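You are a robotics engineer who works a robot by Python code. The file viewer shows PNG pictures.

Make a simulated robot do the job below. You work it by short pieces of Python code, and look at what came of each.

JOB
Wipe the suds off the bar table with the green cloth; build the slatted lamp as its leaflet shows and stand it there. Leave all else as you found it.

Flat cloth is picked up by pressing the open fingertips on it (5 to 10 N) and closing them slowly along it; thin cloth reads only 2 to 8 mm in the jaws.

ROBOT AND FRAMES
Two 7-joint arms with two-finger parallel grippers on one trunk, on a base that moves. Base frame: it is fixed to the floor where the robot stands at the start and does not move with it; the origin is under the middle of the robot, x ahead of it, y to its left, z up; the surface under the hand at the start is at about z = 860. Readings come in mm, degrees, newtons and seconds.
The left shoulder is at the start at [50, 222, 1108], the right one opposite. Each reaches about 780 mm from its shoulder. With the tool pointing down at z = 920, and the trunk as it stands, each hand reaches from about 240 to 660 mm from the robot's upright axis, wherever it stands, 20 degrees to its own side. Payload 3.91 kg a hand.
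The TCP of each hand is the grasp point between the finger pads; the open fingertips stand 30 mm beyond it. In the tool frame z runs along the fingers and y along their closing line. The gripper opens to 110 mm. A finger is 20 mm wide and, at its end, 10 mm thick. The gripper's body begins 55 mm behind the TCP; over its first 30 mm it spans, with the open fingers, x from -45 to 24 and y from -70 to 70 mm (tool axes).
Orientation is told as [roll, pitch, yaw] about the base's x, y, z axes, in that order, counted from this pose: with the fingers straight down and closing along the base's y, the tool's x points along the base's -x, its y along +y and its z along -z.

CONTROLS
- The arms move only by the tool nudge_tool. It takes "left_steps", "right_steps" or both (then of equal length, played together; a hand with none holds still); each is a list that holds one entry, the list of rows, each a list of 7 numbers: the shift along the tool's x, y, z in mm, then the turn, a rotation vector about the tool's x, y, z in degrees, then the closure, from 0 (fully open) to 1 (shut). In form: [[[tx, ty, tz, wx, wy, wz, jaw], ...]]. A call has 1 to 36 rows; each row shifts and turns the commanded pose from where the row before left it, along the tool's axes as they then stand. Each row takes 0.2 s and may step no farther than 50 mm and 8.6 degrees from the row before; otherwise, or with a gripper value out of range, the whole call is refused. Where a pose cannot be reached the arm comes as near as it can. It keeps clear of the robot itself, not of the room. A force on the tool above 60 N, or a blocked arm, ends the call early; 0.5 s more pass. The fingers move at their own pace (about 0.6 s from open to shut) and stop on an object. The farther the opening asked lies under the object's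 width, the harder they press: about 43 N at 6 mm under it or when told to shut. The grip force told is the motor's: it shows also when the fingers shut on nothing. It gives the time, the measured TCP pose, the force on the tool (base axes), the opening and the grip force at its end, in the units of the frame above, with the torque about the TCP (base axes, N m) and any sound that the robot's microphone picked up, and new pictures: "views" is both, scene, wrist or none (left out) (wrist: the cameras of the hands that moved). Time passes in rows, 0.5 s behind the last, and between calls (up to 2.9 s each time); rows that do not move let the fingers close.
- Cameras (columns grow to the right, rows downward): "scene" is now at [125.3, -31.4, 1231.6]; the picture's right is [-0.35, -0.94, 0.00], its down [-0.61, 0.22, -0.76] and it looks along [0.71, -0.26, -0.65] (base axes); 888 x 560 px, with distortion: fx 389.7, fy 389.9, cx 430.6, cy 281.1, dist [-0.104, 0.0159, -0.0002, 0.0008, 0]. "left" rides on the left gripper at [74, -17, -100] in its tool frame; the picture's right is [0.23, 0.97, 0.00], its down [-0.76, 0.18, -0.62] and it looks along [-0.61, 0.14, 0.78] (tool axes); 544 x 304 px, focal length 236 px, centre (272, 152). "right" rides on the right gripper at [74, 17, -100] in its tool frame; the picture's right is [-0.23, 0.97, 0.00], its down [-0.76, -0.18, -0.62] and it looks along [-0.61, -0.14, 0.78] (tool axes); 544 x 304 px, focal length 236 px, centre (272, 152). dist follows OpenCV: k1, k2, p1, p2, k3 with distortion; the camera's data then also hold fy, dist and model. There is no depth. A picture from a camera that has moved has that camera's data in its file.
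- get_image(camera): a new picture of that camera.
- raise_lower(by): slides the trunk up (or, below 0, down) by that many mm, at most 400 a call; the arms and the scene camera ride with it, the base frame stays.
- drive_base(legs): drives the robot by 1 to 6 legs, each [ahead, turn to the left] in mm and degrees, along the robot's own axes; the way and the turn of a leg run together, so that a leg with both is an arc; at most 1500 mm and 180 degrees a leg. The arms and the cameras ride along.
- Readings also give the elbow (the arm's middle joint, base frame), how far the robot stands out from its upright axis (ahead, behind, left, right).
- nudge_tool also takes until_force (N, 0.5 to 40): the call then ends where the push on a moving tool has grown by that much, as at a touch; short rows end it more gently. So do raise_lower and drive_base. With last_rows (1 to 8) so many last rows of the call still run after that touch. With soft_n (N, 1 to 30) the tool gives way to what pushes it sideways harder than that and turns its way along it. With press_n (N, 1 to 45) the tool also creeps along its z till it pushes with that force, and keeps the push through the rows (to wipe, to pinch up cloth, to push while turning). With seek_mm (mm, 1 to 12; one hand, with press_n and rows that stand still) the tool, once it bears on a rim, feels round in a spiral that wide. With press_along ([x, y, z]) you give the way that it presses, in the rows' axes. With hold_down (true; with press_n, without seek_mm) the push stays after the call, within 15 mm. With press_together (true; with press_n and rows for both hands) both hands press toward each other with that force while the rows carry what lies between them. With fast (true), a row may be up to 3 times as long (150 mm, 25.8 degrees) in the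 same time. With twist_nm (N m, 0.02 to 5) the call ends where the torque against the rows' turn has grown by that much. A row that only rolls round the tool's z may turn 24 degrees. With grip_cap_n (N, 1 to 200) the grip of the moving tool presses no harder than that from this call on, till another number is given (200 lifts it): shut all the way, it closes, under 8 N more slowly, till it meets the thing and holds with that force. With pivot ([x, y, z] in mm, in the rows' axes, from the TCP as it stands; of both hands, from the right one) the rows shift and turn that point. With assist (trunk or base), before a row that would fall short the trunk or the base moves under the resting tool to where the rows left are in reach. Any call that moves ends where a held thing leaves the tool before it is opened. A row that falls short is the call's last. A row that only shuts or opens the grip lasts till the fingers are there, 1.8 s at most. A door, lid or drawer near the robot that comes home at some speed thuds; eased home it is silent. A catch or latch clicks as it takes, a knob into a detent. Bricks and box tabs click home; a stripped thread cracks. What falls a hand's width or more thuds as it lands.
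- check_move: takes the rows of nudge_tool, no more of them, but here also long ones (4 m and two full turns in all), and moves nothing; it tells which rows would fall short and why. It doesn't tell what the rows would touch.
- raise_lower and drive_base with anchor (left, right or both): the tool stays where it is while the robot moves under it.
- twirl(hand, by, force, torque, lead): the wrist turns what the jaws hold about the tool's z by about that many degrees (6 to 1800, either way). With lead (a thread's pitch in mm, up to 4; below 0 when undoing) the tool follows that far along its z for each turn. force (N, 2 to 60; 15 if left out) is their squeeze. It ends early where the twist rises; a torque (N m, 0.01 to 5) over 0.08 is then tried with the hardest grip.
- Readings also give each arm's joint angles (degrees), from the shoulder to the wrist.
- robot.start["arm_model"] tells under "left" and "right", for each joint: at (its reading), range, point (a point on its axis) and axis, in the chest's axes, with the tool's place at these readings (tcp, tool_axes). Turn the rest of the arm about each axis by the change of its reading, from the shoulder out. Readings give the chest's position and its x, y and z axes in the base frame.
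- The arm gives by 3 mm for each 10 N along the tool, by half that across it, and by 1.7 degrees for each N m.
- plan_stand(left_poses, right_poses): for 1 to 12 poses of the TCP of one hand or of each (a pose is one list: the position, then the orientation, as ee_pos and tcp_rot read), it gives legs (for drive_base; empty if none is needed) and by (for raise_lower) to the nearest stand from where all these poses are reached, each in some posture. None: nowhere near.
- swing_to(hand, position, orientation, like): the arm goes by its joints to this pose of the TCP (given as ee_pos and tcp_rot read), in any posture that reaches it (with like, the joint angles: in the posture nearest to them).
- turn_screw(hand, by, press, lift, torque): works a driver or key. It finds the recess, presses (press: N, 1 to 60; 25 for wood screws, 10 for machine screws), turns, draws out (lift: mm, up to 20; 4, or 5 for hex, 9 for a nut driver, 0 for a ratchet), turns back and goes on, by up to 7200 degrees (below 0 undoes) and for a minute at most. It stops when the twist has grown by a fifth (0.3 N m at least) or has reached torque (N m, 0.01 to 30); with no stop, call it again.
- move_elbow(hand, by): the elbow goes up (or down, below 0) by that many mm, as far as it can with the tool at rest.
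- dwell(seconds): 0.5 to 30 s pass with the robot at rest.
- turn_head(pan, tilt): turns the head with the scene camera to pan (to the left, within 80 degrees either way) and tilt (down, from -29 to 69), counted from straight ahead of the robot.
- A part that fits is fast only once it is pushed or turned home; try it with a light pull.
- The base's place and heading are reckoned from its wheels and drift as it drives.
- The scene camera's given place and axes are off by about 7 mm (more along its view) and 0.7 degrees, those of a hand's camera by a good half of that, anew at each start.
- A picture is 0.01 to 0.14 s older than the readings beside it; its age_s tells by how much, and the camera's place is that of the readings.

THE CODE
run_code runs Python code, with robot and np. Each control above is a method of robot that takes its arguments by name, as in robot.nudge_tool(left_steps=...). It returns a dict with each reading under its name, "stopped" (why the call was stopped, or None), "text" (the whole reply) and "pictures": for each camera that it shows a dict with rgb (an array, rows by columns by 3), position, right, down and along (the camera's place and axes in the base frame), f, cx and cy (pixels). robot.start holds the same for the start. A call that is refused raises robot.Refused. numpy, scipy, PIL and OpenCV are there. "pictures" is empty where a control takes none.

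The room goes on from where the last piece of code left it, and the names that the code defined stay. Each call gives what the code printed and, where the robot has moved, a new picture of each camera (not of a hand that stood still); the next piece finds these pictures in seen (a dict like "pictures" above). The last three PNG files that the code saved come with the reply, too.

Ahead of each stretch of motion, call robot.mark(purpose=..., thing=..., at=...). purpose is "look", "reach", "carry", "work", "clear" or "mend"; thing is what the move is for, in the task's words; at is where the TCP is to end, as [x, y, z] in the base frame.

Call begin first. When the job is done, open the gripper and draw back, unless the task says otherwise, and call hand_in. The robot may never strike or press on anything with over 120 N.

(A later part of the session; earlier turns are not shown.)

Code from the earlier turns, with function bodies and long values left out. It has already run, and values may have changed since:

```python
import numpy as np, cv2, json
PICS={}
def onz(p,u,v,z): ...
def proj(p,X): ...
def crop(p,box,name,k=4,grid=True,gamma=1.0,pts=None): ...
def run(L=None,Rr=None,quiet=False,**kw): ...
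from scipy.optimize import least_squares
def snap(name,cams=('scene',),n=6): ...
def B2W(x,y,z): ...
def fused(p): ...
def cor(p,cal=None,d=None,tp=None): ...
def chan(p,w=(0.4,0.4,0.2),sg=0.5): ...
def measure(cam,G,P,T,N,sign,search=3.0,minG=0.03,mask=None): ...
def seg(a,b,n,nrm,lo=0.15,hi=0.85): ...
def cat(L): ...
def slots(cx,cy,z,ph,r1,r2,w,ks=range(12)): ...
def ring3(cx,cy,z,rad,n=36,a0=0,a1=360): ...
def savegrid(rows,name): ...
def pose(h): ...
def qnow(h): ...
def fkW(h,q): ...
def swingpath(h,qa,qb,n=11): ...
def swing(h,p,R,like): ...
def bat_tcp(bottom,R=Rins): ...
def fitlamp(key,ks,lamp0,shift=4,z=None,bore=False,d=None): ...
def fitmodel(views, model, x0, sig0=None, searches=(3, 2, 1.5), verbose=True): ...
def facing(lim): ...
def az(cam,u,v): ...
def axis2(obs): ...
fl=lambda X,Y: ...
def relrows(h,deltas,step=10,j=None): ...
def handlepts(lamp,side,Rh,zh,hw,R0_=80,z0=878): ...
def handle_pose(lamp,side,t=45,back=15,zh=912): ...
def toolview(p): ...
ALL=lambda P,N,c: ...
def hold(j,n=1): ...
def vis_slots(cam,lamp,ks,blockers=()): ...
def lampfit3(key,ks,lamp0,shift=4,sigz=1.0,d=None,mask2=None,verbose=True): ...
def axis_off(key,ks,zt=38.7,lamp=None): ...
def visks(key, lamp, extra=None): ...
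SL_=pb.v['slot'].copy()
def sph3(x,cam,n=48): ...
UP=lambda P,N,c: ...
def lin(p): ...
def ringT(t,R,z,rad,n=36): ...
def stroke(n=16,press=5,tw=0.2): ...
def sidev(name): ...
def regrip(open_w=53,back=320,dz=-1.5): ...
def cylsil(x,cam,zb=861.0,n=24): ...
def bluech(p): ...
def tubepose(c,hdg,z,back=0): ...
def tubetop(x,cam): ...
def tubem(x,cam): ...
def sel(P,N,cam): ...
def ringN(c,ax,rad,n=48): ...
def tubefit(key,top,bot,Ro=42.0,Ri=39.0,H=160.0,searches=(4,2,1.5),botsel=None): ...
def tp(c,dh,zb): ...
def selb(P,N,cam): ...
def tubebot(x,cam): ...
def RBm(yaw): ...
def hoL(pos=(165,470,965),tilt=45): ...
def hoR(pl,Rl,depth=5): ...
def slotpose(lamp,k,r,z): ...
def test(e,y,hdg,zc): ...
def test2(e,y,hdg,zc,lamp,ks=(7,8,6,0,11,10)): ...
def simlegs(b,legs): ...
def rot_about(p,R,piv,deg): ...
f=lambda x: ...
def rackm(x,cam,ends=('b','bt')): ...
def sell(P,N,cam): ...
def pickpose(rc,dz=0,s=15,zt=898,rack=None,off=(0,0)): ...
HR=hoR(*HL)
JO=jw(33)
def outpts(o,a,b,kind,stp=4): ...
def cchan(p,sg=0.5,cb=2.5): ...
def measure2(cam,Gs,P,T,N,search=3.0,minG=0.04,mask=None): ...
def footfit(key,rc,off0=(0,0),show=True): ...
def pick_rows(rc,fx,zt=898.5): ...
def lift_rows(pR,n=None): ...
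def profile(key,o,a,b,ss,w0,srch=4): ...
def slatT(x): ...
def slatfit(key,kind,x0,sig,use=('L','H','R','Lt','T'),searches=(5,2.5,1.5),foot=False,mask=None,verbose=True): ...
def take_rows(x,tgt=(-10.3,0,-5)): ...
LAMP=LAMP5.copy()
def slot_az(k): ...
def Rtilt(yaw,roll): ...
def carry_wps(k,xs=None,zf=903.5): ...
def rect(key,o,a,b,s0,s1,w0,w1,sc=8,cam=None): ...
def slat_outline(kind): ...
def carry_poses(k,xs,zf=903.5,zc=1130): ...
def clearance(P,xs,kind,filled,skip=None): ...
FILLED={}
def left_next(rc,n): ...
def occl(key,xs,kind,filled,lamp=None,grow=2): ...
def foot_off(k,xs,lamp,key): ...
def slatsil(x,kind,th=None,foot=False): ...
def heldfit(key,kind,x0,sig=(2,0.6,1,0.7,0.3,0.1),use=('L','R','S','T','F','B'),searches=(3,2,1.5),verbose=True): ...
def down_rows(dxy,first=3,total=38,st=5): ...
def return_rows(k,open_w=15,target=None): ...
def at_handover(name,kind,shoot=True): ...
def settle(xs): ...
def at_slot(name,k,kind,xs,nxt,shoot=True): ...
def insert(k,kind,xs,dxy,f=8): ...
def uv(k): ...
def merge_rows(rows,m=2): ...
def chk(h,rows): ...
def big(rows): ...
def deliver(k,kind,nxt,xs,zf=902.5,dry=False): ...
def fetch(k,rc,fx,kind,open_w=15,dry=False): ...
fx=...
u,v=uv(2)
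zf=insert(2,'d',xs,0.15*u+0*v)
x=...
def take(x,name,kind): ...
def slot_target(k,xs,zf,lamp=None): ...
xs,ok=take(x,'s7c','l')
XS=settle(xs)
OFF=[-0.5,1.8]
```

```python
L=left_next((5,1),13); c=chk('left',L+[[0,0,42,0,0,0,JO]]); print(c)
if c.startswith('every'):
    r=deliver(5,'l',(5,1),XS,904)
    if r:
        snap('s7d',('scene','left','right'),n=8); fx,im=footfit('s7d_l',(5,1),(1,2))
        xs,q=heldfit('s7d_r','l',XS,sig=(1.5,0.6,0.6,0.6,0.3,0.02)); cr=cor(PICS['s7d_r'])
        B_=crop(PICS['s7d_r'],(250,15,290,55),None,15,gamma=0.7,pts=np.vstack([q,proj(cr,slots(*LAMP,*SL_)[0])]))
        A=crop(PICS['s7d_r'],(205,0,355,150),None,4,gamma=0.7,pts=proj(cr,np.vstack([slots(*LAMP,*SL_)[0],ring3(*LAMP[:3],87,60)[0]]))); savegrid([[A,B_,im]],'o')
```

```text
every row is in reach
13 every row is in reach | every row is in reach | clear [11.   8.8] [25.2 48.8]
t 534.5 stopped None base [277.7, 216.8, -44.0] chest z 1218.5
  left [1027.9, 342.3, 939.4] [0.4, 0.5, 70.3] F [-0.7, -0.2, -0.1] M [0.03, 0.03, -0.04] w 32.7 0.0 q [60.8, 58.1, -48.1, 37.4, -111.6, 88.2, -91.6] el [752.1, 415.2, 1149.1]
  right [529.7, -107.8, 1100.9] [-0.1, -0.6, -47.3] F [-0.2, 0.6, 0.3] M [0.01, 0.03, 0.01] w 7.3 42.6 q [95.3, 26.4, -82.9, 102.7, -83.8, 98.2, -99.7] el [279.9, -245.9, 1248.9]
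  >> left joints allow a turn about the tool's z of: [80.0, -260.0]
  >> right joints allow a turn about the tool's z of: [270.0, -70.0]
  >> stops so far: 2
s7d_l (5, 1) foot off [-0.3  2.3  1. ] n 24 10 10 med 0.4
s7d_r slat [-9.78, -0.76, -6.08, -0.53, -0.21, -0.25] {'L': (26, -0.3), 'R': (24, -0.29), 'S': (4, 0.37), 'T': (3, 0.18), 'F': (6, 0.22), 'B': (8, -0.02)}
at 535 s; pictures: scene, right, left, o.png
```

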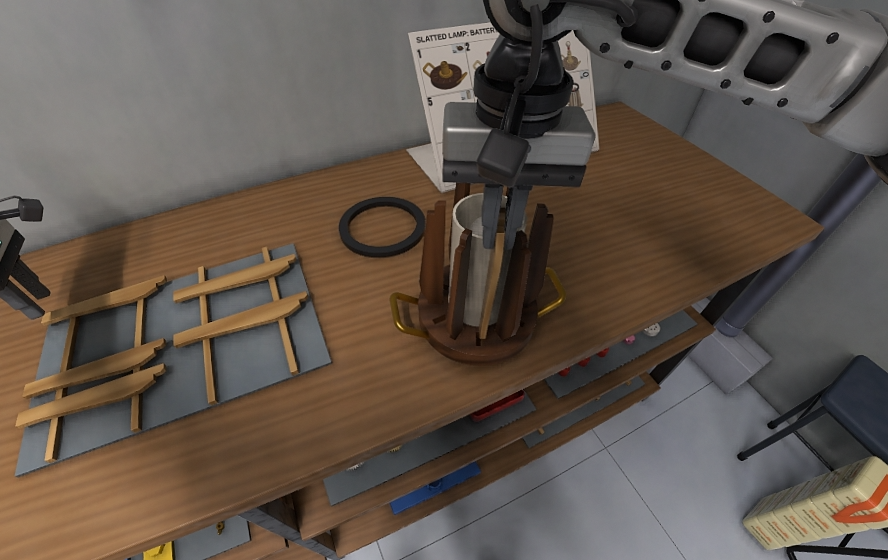

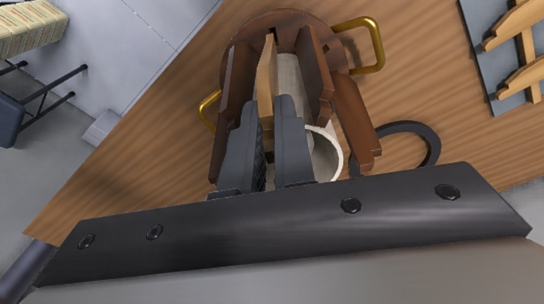

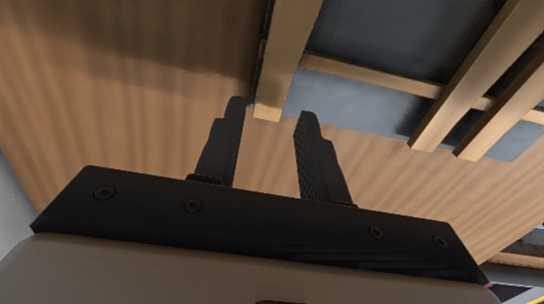

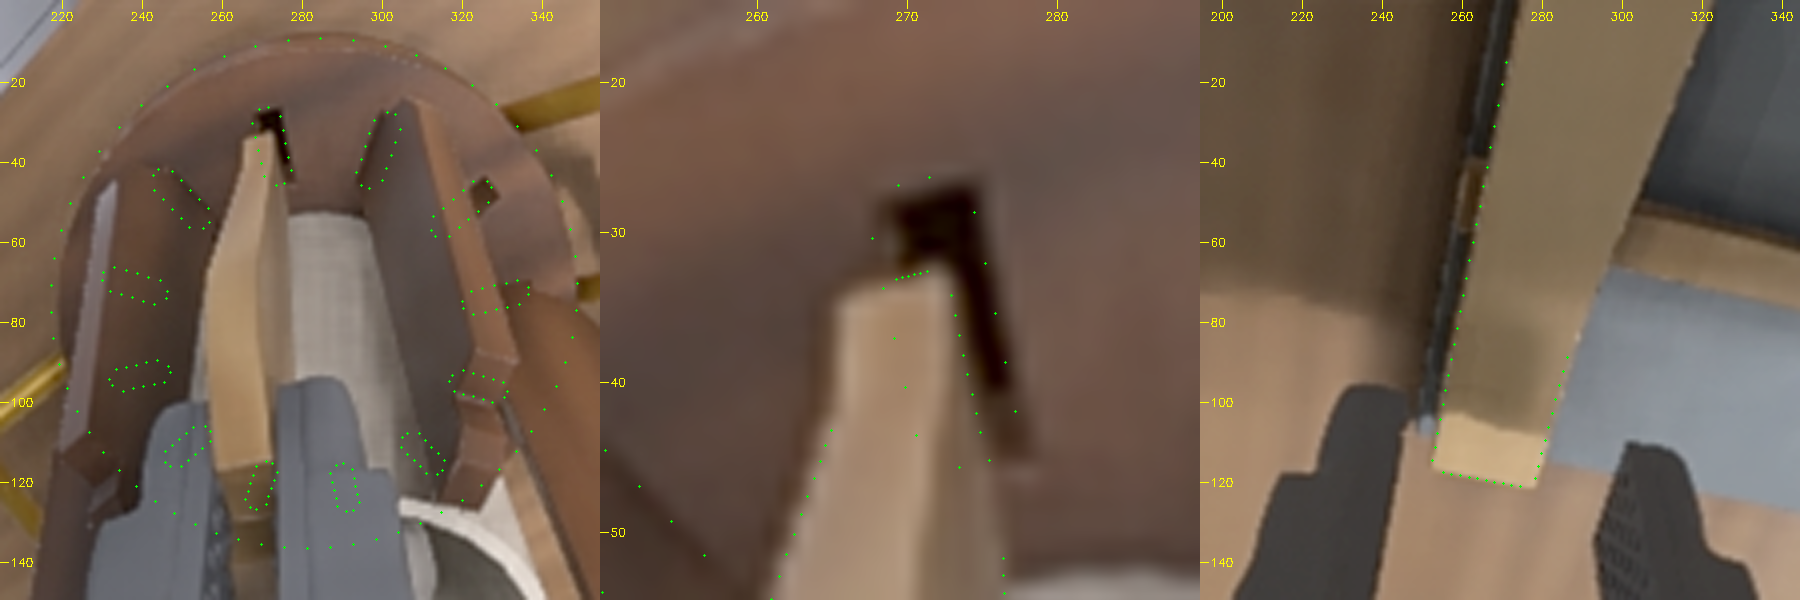

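```python
def slotfit(key,k,xs,kind):
    p=PICS[key]; cam=cor(p); G=chan(p); u,v=uv(k); r1,r2,w=SL_; mask=occl(key,xs,kind,{},grow=1)
    def mod(x):
        c=LAMP[:3]+x[0]*u+x[1]*v
        return cat([seg(c+r2*u-w/2*v,c+r2*u+w/2*v,6,u,0.25,0.75),seg(c+r2*u-w/2*v,c+r1*u-w/2*v,12,-v,0.08,0.9),seg(c+r2*u+w/2*v,c+r1*u+w/2*v,3,v,0.06,0.16)])
    x=np.zeros(2)
    for s in (2.5,1.5,1.2):
        m,n,ok,b=measure(cam,G,*mod(x),1,s,0.06,mask)
        so=least_squares(lambda y:np.r_[((proj(cam,mod(y)[0][ok])-m[ok])*n[ok]).sum(1),0.1*y],x,loss='soft_l1',f_scale=0.3); x=so.x
    lp=LAMP.copy(); lp[:3]+=x[0]*u+x[1]*v; print('slot off',x.round(2),'n',ok[:6].sum(),ok[6:18].sum(),ok[18:].sum(),'res',so.fun[:-2].round(1).tolist()); return lp,proj(cam,mod(x)[0][ok])
def at_slot2(name,k,xs0,nxt,shoot=True):
    if shoot: snap(name,('scene','left','right'),n=8)
    key=name+'_r'; xs,q=heldfit(key,'l',xs0,sig=(1.5,0.6,0.3,0.8,0.3,0.02),searches=(4,2,1.5)); lp,q2=slotfit(key,k,xs,'l'); d,u,v,o_,lean=foot_off(k,xs,lp,key); print('slot-foot r,t,z',o_,'lean',lean)
    B_=crop(PICS[key],(250,15,290,55),None,15,gamma=0.7,pts=np.vstack([q,q2])); A=crop(PICS[key],(205,0,355,150),None,4,gamma=0.7,pts=q); ims=[A,B_]; fx=None
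    if nxt is not None: fx,im=footfit(name+'_l',nxt,(0.5,2)); ims.append(im)
    savegrid([ims],'o'); return xs,d,fx,lp
xs,d,fx,lp=at_slot2('s7d',5,XS,(5,1),False)
# check of the method on earlier views
for key,k in (('s1d_r',4),('s2d_r',6)):
    x_,_=heldfit(key,'d',[-10.5,-0.4,-3.5,0.3,-0.1,-0.25],sig=(1.5,0.6,0.6,0.6,0.3,0.02),verbose=False); l_,_=slotfit(key,k,None,'d'); l2=lampfit3(key,range(12),LAMP,shift=2.5,mask2=occl(key,x_,'d',{4:'d'} if k==6 else {}),verbose=False); print(foot_off(k,x_,l_,key)[3],foot_off(k,x_,l2,key)[3])
ls=lampfit3('e2_s',[2,3,4,5,6,7,8],LAMP); t,R=fused(PICS['s7d_r']); o,a,b,c=slatT(xs); cs=cor(PICS['s7d_s'])
P=np.vstack([outpts(t+R@(o+sg*3.45*c),R@a,R@b,'l') for sg in (-1,1)])
crop(PICS['s7d_s'],(460,305,505,355),'o2',18,gamma=0.7,pts=proj(cs,np.vstack([P+(ls-lp)[:3],slots(*ls,*SL_)[0]])));
```

```text
s7d_r slat [-10.17, -0.94, -5.53, -0.45, -0.26, -0.25] {'L': (26, -0.33), 'R': (24, -0.34), 'S': (4, 0.24), 'T': (3, 0.05), 'F': (6, 0.22), 'B': (8, -0.01)}
slot off [-1.1 -0.5] n 6 12 0 res [0.0, 0.0, 0.0, 0.0, -0.0, -0.1, 0.1, 0.1, 0.1, 0.1, 0.0, 0.0, 0.0, 0.0, 0.0, -0.1, -0.3, -0.4]
slot-foot r,t,z [  2.4  -2.4 -10.8] lean [1.  0.2 0.1]
s7d_l (5, 1) foot off [-0.3  2.3  1. ] n 24 10 10 med 0.4
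slot off [-0.9  0.3] n 6 11 3 res [-0.1, 0.0, 0.1, 0.1, -0.0, -0.1, 0.7, 0.4, 0.1, 0.1, 0.2, 0.1, 0.1, 0.1, -0.1, -0.1, -0.1, 0.8, 0.7, 1.0]
[ 0.8 -1.5 -7.3] [ 1.2 -1.  -7.2]
slot off [-1.  -0.6] n 6 12 0 res [0.1, 0.1, 0.0, -0.0, -0.1, -0.1, 0.3, 0.1, -0.0, -0.1, -0.0, 0.1, 0.0, -0.1, -0.0, -0.1, -0.1, -0.1]
[ -0.3  -1.3 -10.1] [ -0.3  -1.1 -10.1]
e2_s lamp [117.35, 89.64, 895.45] -17.09 med 0.1 96
at 535 s; pictures: o.png, o2.png
```

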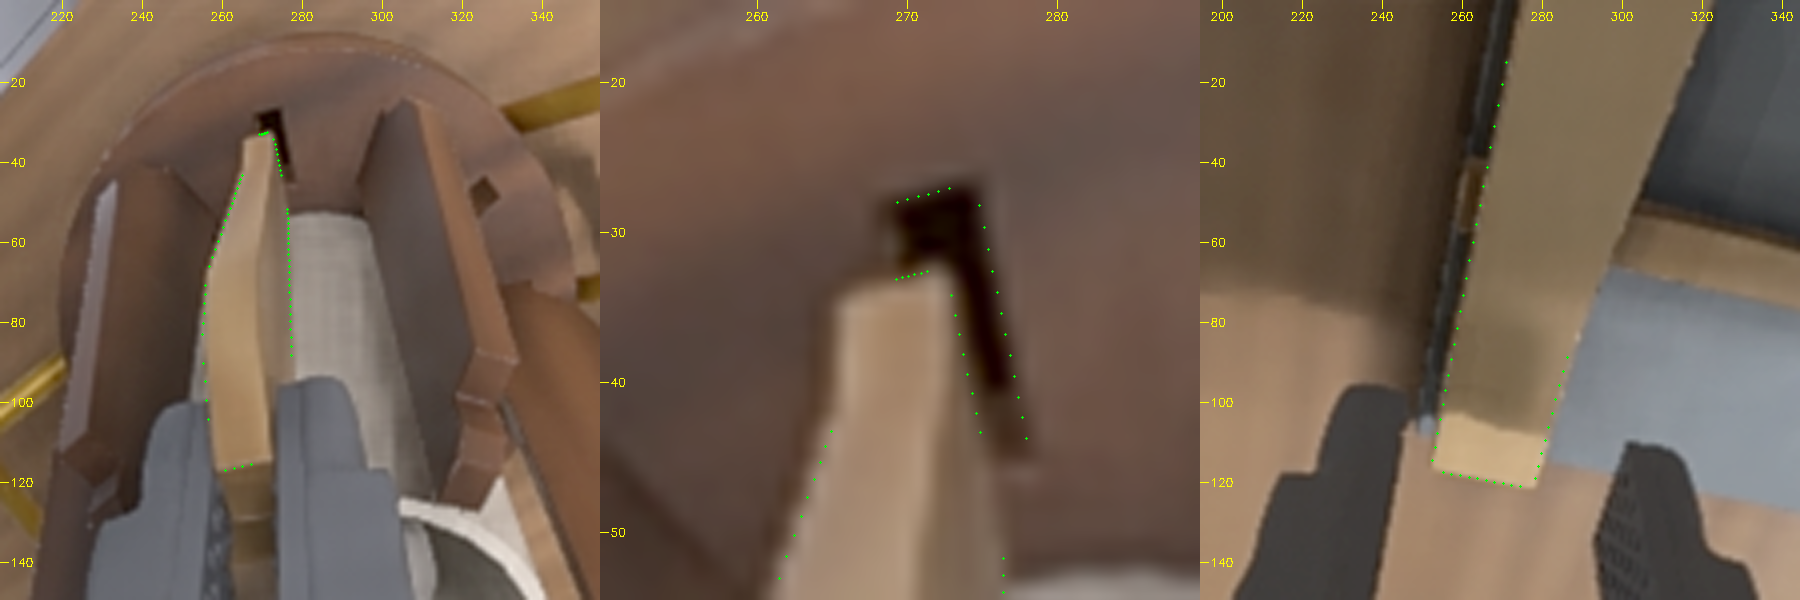

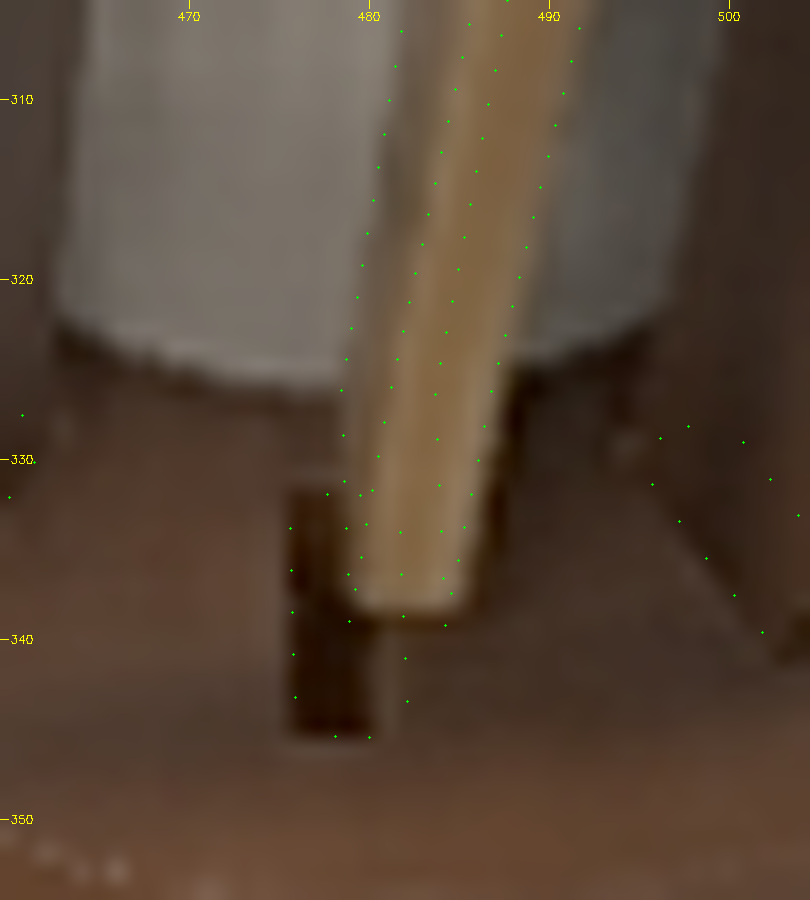

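```python
def down_rows(dxy,first=3,total=38,st=5):
    t,R=pose('right'); a=R.T@np.array([dxy[0],dxy[1],-first]); n=int(np.ceil((total-first)/st)); b=R.T@np.array([0,0,-(total-first)/n])
    return [[*map(float,a),0,0,0,1.0]]+[[*map(float,b),0,0,0,1.0]]*n
u,v=uv(5); zf=insert(5,'l',xs,2.4*u-2.4*v)
if zf<874:
    FILLED[5]='l'; r=fetch(5,(5,1),fx,'l',open_w=13)
    if r: x=at_handover('s8b','l')
```

```text
sank 34.9 foot z 871.4 F [-0.9, 0.6, 1.2] M [0.07, 0.15, -0.03] stopped in row 10 (right hand): the forc []
14 18 every row is in reach | every row is in reach
t 541.2 stopped None base [277.7, 216.8, -44.0] chest z 1218.5
  left [736.9, 194.3, 965.6] [0.0, 45.1, 71.0] F [-0.6, 0.6, -0.8] M [0.05, 0.02, -0.03] w 19.5 42.6 q [17.9, 95.9, -46.9, 118.5, -49.2, 34.2, -73.2] el [681.6, 556.4, 1238.6]
  right [678.4, 21.6, 1122.3] [45.0, -0.3, -19.2] F [-0.1, -0.1, 0.1] M [0.01, 0.02, 0.0] w 30.2 0.0 q [79.2, 4.5, -65.9, 73.7, -73.8, 78.5, -138.7] el [371.0, -180.7, 1169.7]
  >> left joints allow a turn about the tool's z of: [100.0, -340.0]
  >> right joints allow a turn about the tool's z of: [360.0, -30.0]
  >> stops so far: 2
expected [-9.2  0.6 55.1]
s8b_r slat [-9.49, 1.38, 55.07, 0.68, -0.19, -3.57] {'L': (26, 0.01), 'R': (24, 0.01), 'R2': (14, -0.04), 'S': (4, -0.05)}
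at 541 s; pictures: scene, right, left, o.png
```

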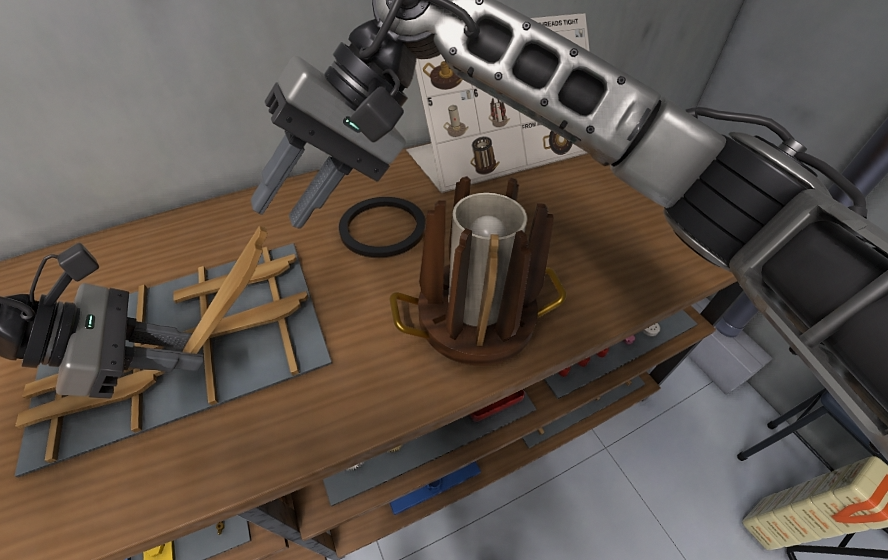

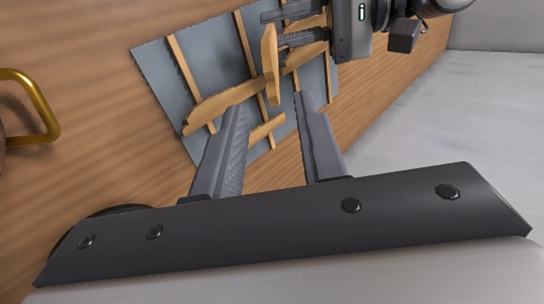

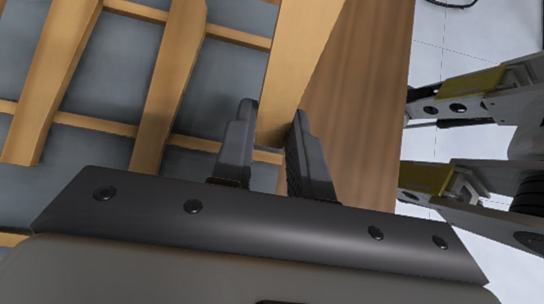

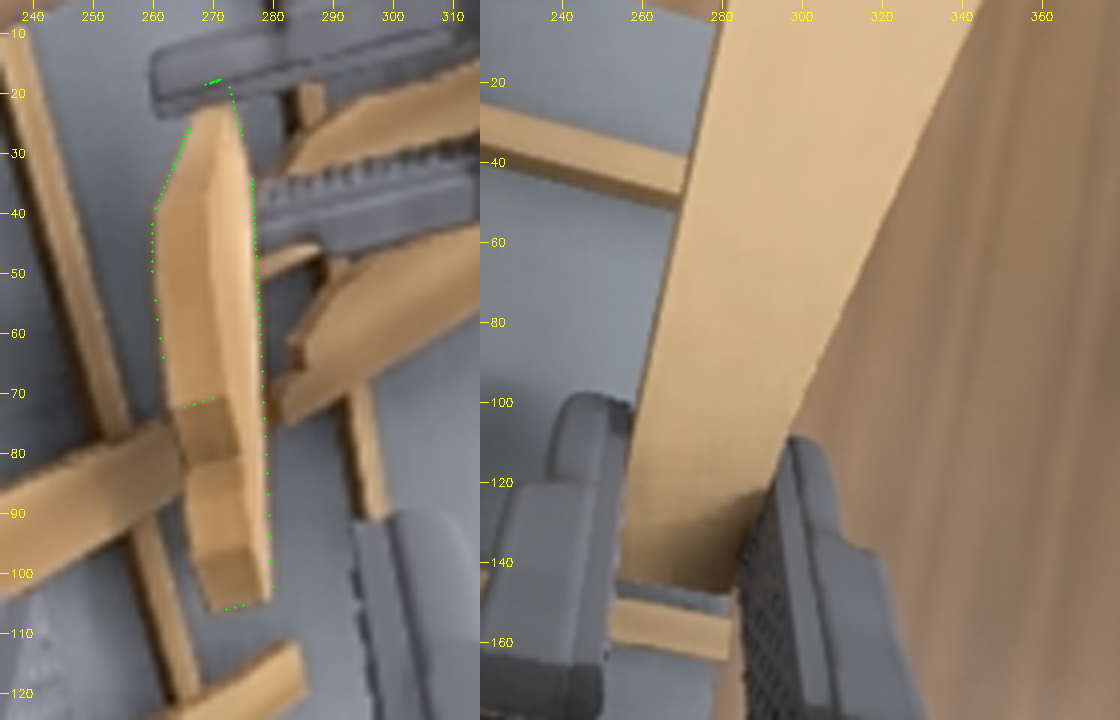

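```python
def settle_l(xs): return np.array([xs[0]+0.3*xs[3],-0.6,max(xs[2],-4.5),0.0,-0.2,-0.25])
xs,ok=take(x,'s8c','l'); XS=settle_l(xs); OFF=[-0.5,1.5]
if ok:
    r=deliver(7,'l',(4,0),XS,903)
    if r: xs,d,fx,lp=at_slot2('s8d',7,XS,(4,0))
```

```text
right w 7.3 F [-0.5, 0.8, 0.0] left F [0.4, 0.4, 0.3] None
s8c_r slat [-11.07, -0.72, -5.7, 1.53, -0.58, -0.35] {'L': (26, -0.02), 'R': (24, -0.13), 'S': (4, 0.15), 'T': (3, 0.17)}
16 every row is in reach | every row is in reach | clear [8.7 7.8] [24.1 49.2]
t 546.9 stopped None base [277.7, 216.8, -44.0] chest z 1216.1
  left [914.9, 156.4, 939.7] [-0.2, 0.1, 70.2] F [-1.6, 0.1, -0.5] M [-0.02, 0.05, -0.02] w 32.5 0.1 q [54.2, 51.1, -48.4, 73.8, -114.1, 94.9, -52.3] el [746.3, 390.4, 1114.0]
  right [513.4, -167.3, 1099.2] [-0.3, 0.1, 12.6] F [-0.2, 0.2, -0.3] M [0.0, -0.02, 0.01] w 7.3 43.1 q [93.9, 33.4, -81.6, 99.8, -85.2, 100.0, -169.7] el [245.0, -257.7, 1238.4]
  >> left joints allow a turn about the tool's z of: [120.0, -240.0]
  >> right joints allow a turn about the tool's z of: [340.0, 0.0]
  >> stops so far: 2
s8d_r slat [-10.19, -0.93, -6.86, 0.1, -0.4, -0.25] {'L': (26, -0.82), 'R': (24, -0.34), 'S': (4, 0.33), 'T': (3, 0.05), 'F': (6, 0.23), 'B': (8, 0.13)}
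slot off [0.5 0.4] n 6 10 0 res [0.6, 0.3, 0.1, -0.1, -0.3, -0.5, 0.0, 0.0, -0.1, -0.1, 0.0, 0.1, -0.0, -0.0, 0.1, -0.1]
slot-foot r,t,z [ -0.9  -2.  -10.7] lean [-0.3  0.1  0.1]
s8d_l (4, 0) foot off [0.7 1.9 0. ] n 24 10 4 med 0.17
at 547 s; pictures: scene, right, left, o2.png, o.png
```

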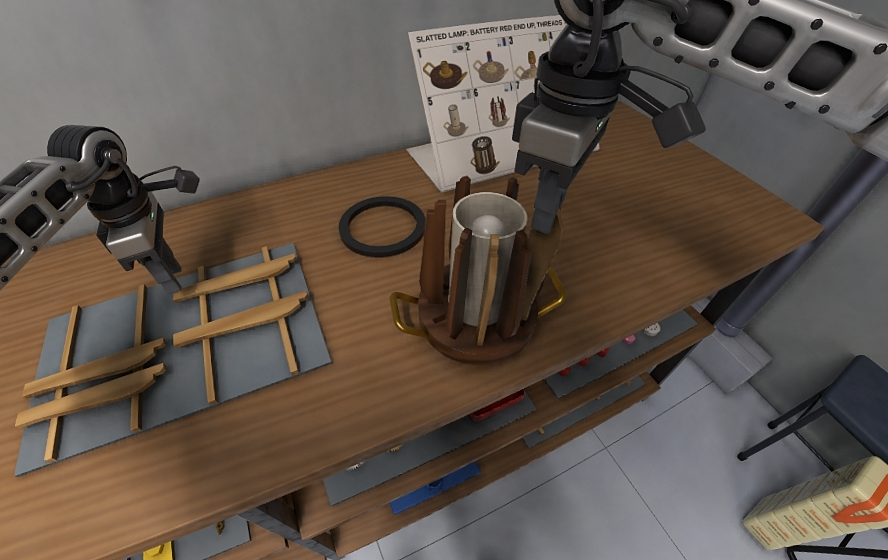

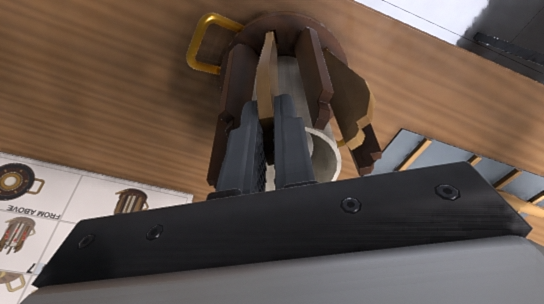

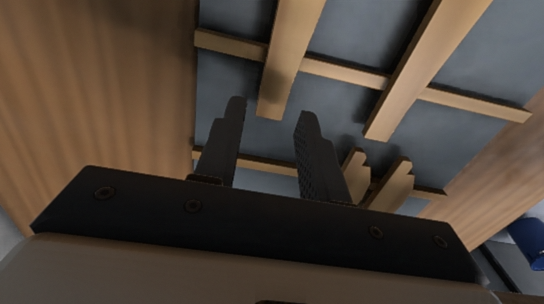

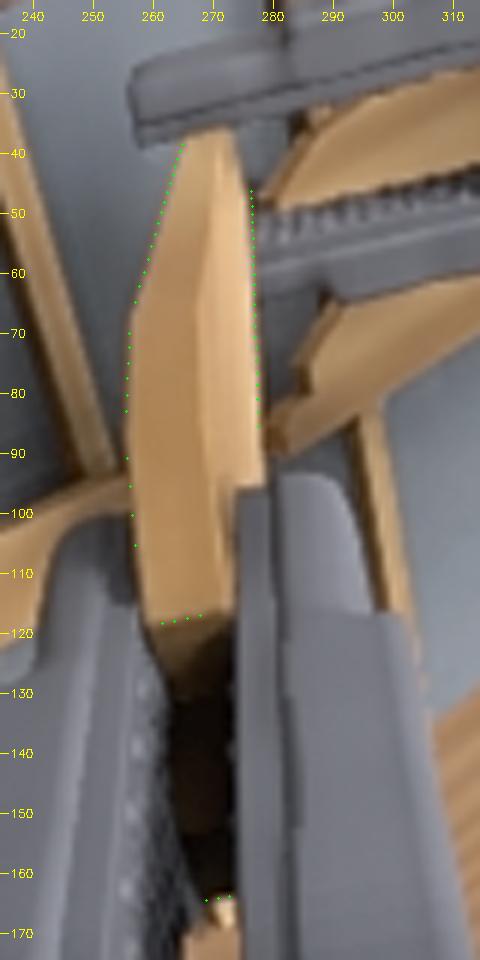

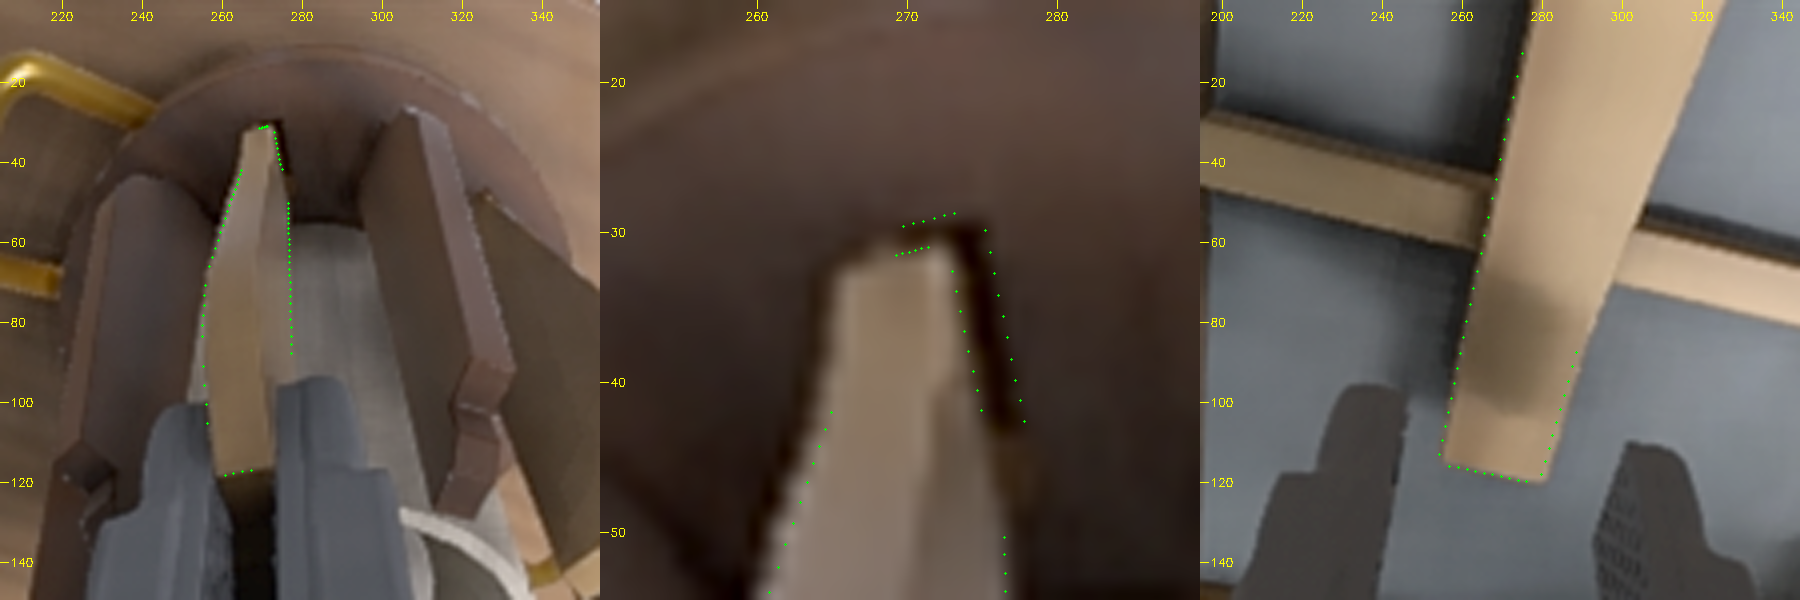

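```python
def rimmeas(key,k,lp,z,rad,span=28,n=40,srch=1.8):
    p=PICS[key]; cam=cor(p); a0=lp[3]+30*k; P,T,N=ring3(lp[0],lp[1],z,rad,n,a0-span,a0+span); m,nn,ok,b=measure2(cam,cchan(p,cb=1.5),P,T,N,srch,0.025)
    R_=np.array([np.linalg.norm((onz(cam,*q,z)-lp[:3])[:2]) for q in m]); return R_,ok,b
fl={}
for key,k in (('s1d_r',4),('s2d_r',6),('s3d_r',8),('s4d_r',10),('s5d_r',0),('s6d_r',2)):
    l2=lampfit3(key,range(12),LAMP,shift=2.5,mask2=occl(key,np.array([-10.5,-0.4,-3.5,0.1,-0.1,-0.25]),'d',fl),verbose=False); fl[k]='d'
    R_,ok,b=rimmeas(key,k,l2,861.3,85.5); print(key,'bottom',np.percentile(R_[ok],[25,50,75]).round(2),ok.sum(),np.median(b).round(2),end=' | ')
    R_,ok,b=rimmeas(key,k,l2,895.4,85.0); print('top',np.percentile(R_[ok],[25,50,75]).round(2),ok.sum(),np.median(b).round(2))
for key,k,xs_ in (('s7d_r',5,np.array([-10.17,-0.94,-5.53,-0.45,-0.26,-0.25])),('s8d_r',7,xs)):
    l2,_=slotfit(key,k,xs_,'l')
    R_,ok,b=rimmeas(key,k,l2,861.3,85.5); print(key,'bottom',np.percentile(R_[ok],[25,50,75]).round(2),ok.sum(),np.median(b).round(2),end=' | ')
    R_,ok,b=rimmeas(key,k,l2,895.4,85.0); print('top',np.percentile(R_[ok],[25,50,75]).round(2),ok.sum(),np.median(b).round(2))
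savegrid([[crop(PICS[k_],(240,0,320,55),None,11,gamma=0.55) for k_ in ks] for ks in (('s7d_r','s8d_r'),('s2d_r','s3d_r'))],'o')
```

```text
s1d_r bottom [84.5 84.7 85. ] 37 0.14 | top [85.6 85.8 86.1] 40 0.13
s2d_r bottom [84.3 84.6 85.1] 40 0.06 | top [85.3 85.6 85.7] 25 0.05
s3d_r bottom [84.2 84.5 85.2] 35 0.08 | top [85.2 85.4 85.6] 36 0.11
s4d_r bottom [84.5 84.6 84.8] 36 0.22 | top [85.4 85.7 85.8] 29 0.07
s5d_r bottom [84.8 84.9 85.1] 35 0.24 | top [85.5 85.6 85.7] 40 0.26
s6d_r bottom [84.5 84.7 85.1] 31 0.14 | top [85.5 85.6 85.7] 40 0.18
slot off [-1.1 -0.5] n 6 12 0 res [0.0, 0.0, 0.0, 0.0, -0.0, -0.1, 0.1, 0.1, 0.1, 0.1, 0.0, 0.0, 0.0, 0.0, 0.0, -0.1, -0.3, -0.4]
s7d_r bottom [84.8 85.  85.2] 39 0.07 | top [84.9 85.1 85.3] 38 0.09
slot off [0.5 0.4] n 6 10 0 res [0.6, 0.3, 0.1, -0.1, -0.3, -0.5, 0.0, 0.0, -0.1, -0.1, 0.0, 0.1, -0.0, -0.0, 0.1, -0.1]
s8d_r bottom [83.7 83.8 84.1] 25 0.08 | top [84.4 84.6 85.2] 34 0.09
at 547 s; pictures: o.png
```

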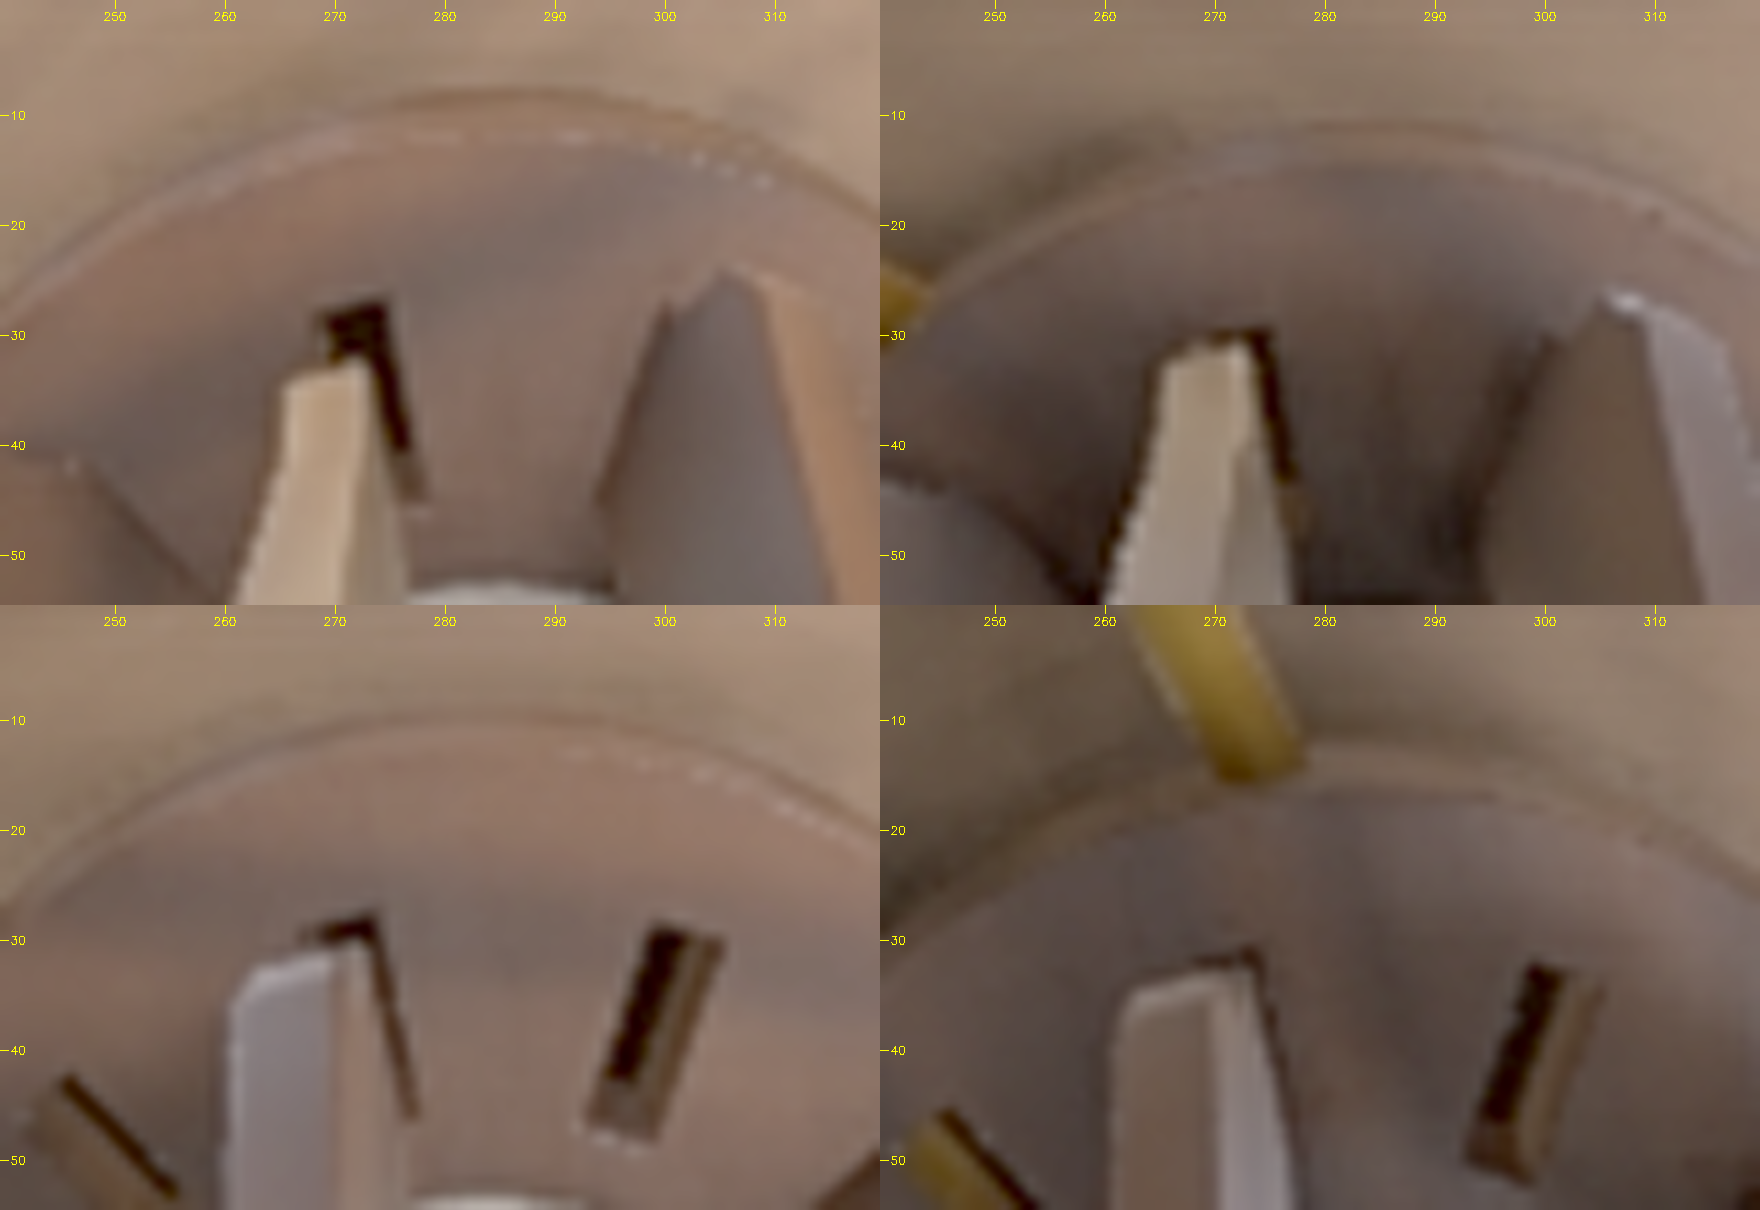

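```python
def rimcheck(key,k,lp):
    Rb,ok,b=rimmeas(key,k,lp,861.3,84.7,srch=1.6); Rt,ok2,b=rimmeas(key,k,lp,895.4,85.6,srch=1.6)
    print('rim says dr: bottom',(np.percentile(Rb[ok],[25,50,75])-84.7).round(2),ok.sum(),'top',(np.percentile(Rt[ok2],[25,50,75])-85.6).round(2),ok2.sum())
u,v=uv(7); zf=insert(7,'l',xs,-1.35*u-1.95*v)
if zf<874:
    FILLED[7]='l'; r=fetch(7,(4,0),fx,'l',open_w=13)
    if r: x=at_handover('s9b','l')
```

```text
sank 35.5 foot z 870.5 F [-1.6, -1.1, 0.3] M [-0.05, 0.11, 0.01] stopped in row 10 (right hand): the forc []
15 17 every row is in reach | every row is in reach
t 553.3 stopped None base [277.7, 216.8, -44.0] chest z 1216.1
  left [737.5, 193.6, 966.3] [0.0, 45.1, 70.9] F [0.6, -0.2, -0.7] M [0.04, 0.02, 0.01] w 19.6 43.5 q [9.1, 96.6, -38.6, 118.3, -47.3, 33.4, -74.6] el [685.5, 553.2, 1241.1]
  right [677.5, 20.4, 1123.2] [45.0, -0.1, -19.4] F [0.3, -0.4, -0.1] M [0.01, 0.05, 0.0] w 29.4 0.0 q [80.3, 5.2, -67.4, 74.0, -72.2, 77.5, -138.7] el [367.5, -185.8, 1173.1]
  >> left joints allow a turn about the tool's z of: [100.0, -340.0]
  >> right joints allow a turn about the tool's z of: [360.0, -30.0]
  >> stops so far: 2
expected [-10.4   0.6  57. ]
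s9b_r slat [-10.8, -0.79, 57.01, 0.55, -0.05, -3.71] {'L': (26, -0.01), 'R': (24, -0.01), 'R2': (14, -0.05), 'S': (4, -0.02)}
at 553 s; pictures: scene, right, left, o.png
```

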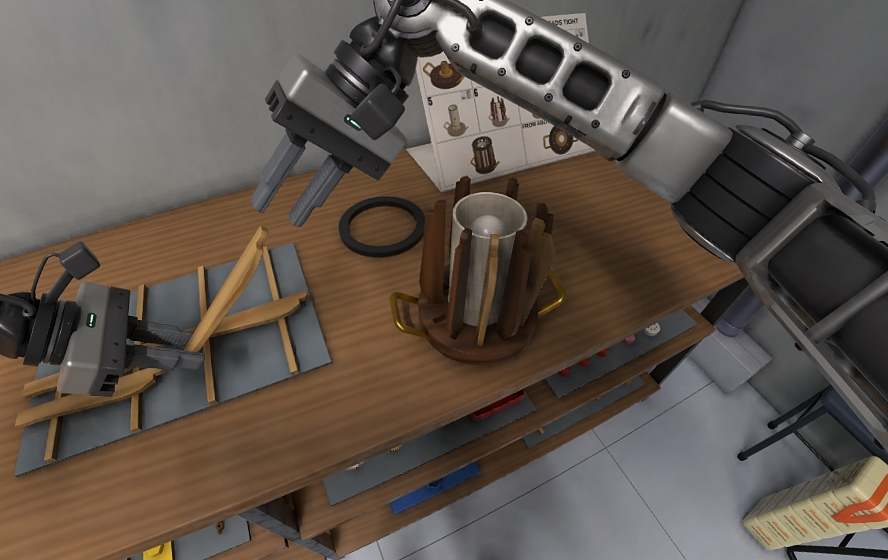

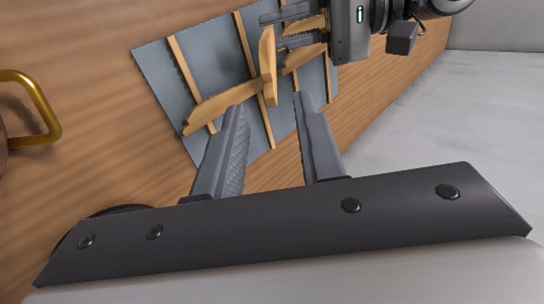

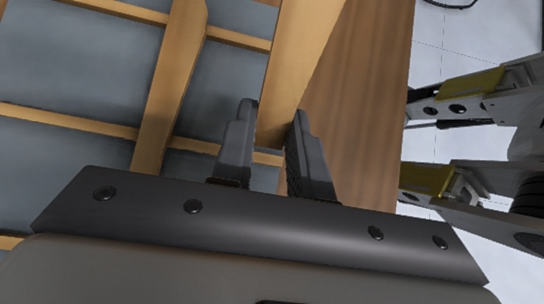

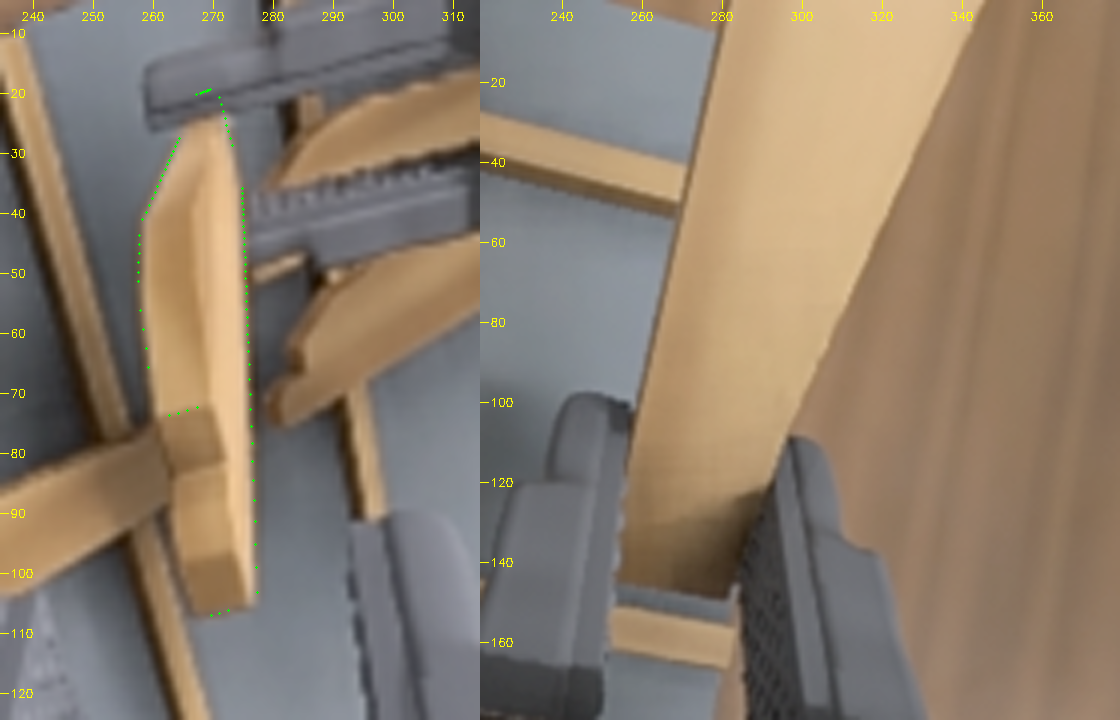

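```python
xs,ok=take(x,'s9c','l'); XS=settle_l(xs); OFF=[-1.8,1.5]
if ok:
    r=deliver(9,'l',(2,0),XS,902.5)
    if r: xs,d,fx,lp=at_slot2('s9d',9,XS,(2,0)); rimcheck('s9d_r',9,lp)
```

```text
right w 7.2 F [0.9, -0.4, -0.3] left F [-0.2, 0.6, -0.1] None
s9c_r slat [-9.8, -0.69, -6.4, 1.25, -0.55, -0.34] {'L': (26, -0.08), 'R': (24, -0.1), 'S': (4, 0.2), 'T': (3, 0.08)}
27 every row is in reach | every row is in reach | clear [7.3 7.3] [20.6 51.4]
t 561.3 stopped None base [277.7, 216.8, -44.0] chest z 1217.7
  left [830.3, 187.7, 940.4] [0.0, 0.0, 70.3] F [0.6, 0.2, -0.4] M [0.01, -0.04, 0.01] w 32.6 0.2 q [36.0, 59.5, -36.1, 100.6, -113.2, 98.0, -38.4] el [720.6, 452.6, 1100.6]
  right [556.4, -208.1, 1098.9] [-0.1, 0.2, 72.9] F [0.7, -0.2, -0.8] M [-0.02, 0.03, 0.0] w 7.2 43.7 q [103.0, 27.3, -96.1, 83.0, -78.8, 91.3, 118.3] el [271.7, -243.2, 1277.9]
  >> left joints allow a turn about the tool's z of: [130.0, -220.0]
  >> right joints allow a turn about the tool's z of: [50.0, -290.0]
  >> stops so far: 2
s9d_r slat [-8.97, -0.79, -7.54, -0.07, -0.31, -0.25] {'L': (24, -0.6), 'R': (24, -0.24), 'S': (4, 0.12), 'T': (3, -0.01), 'F': (5, 0.3), 'B': (8, -0.11)}
slot off [-1.5 -0.4] n 6 9 0 res [-0.2, -0.1, 0.0, 0.0, 0.0, 0.3, 0.2, -0.0, -0.1, -0.0, 0.0, -0.0, -0.0, 0.1, -0.1]
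slot-foot r,t,z [  0.1  -2.1 -10.6] lean [-0.1  0.2  0.3]
s9d_l (2, 0) foot off [1.2 2.2 0.3] n 24 10 10 med 0.28
rim says dr: bottom [0.3 0.6 0.8] 36 top [0.3 0.5 0.6] 35
at 561 s; pictures: scene, right, left, o2.png, o.png
```

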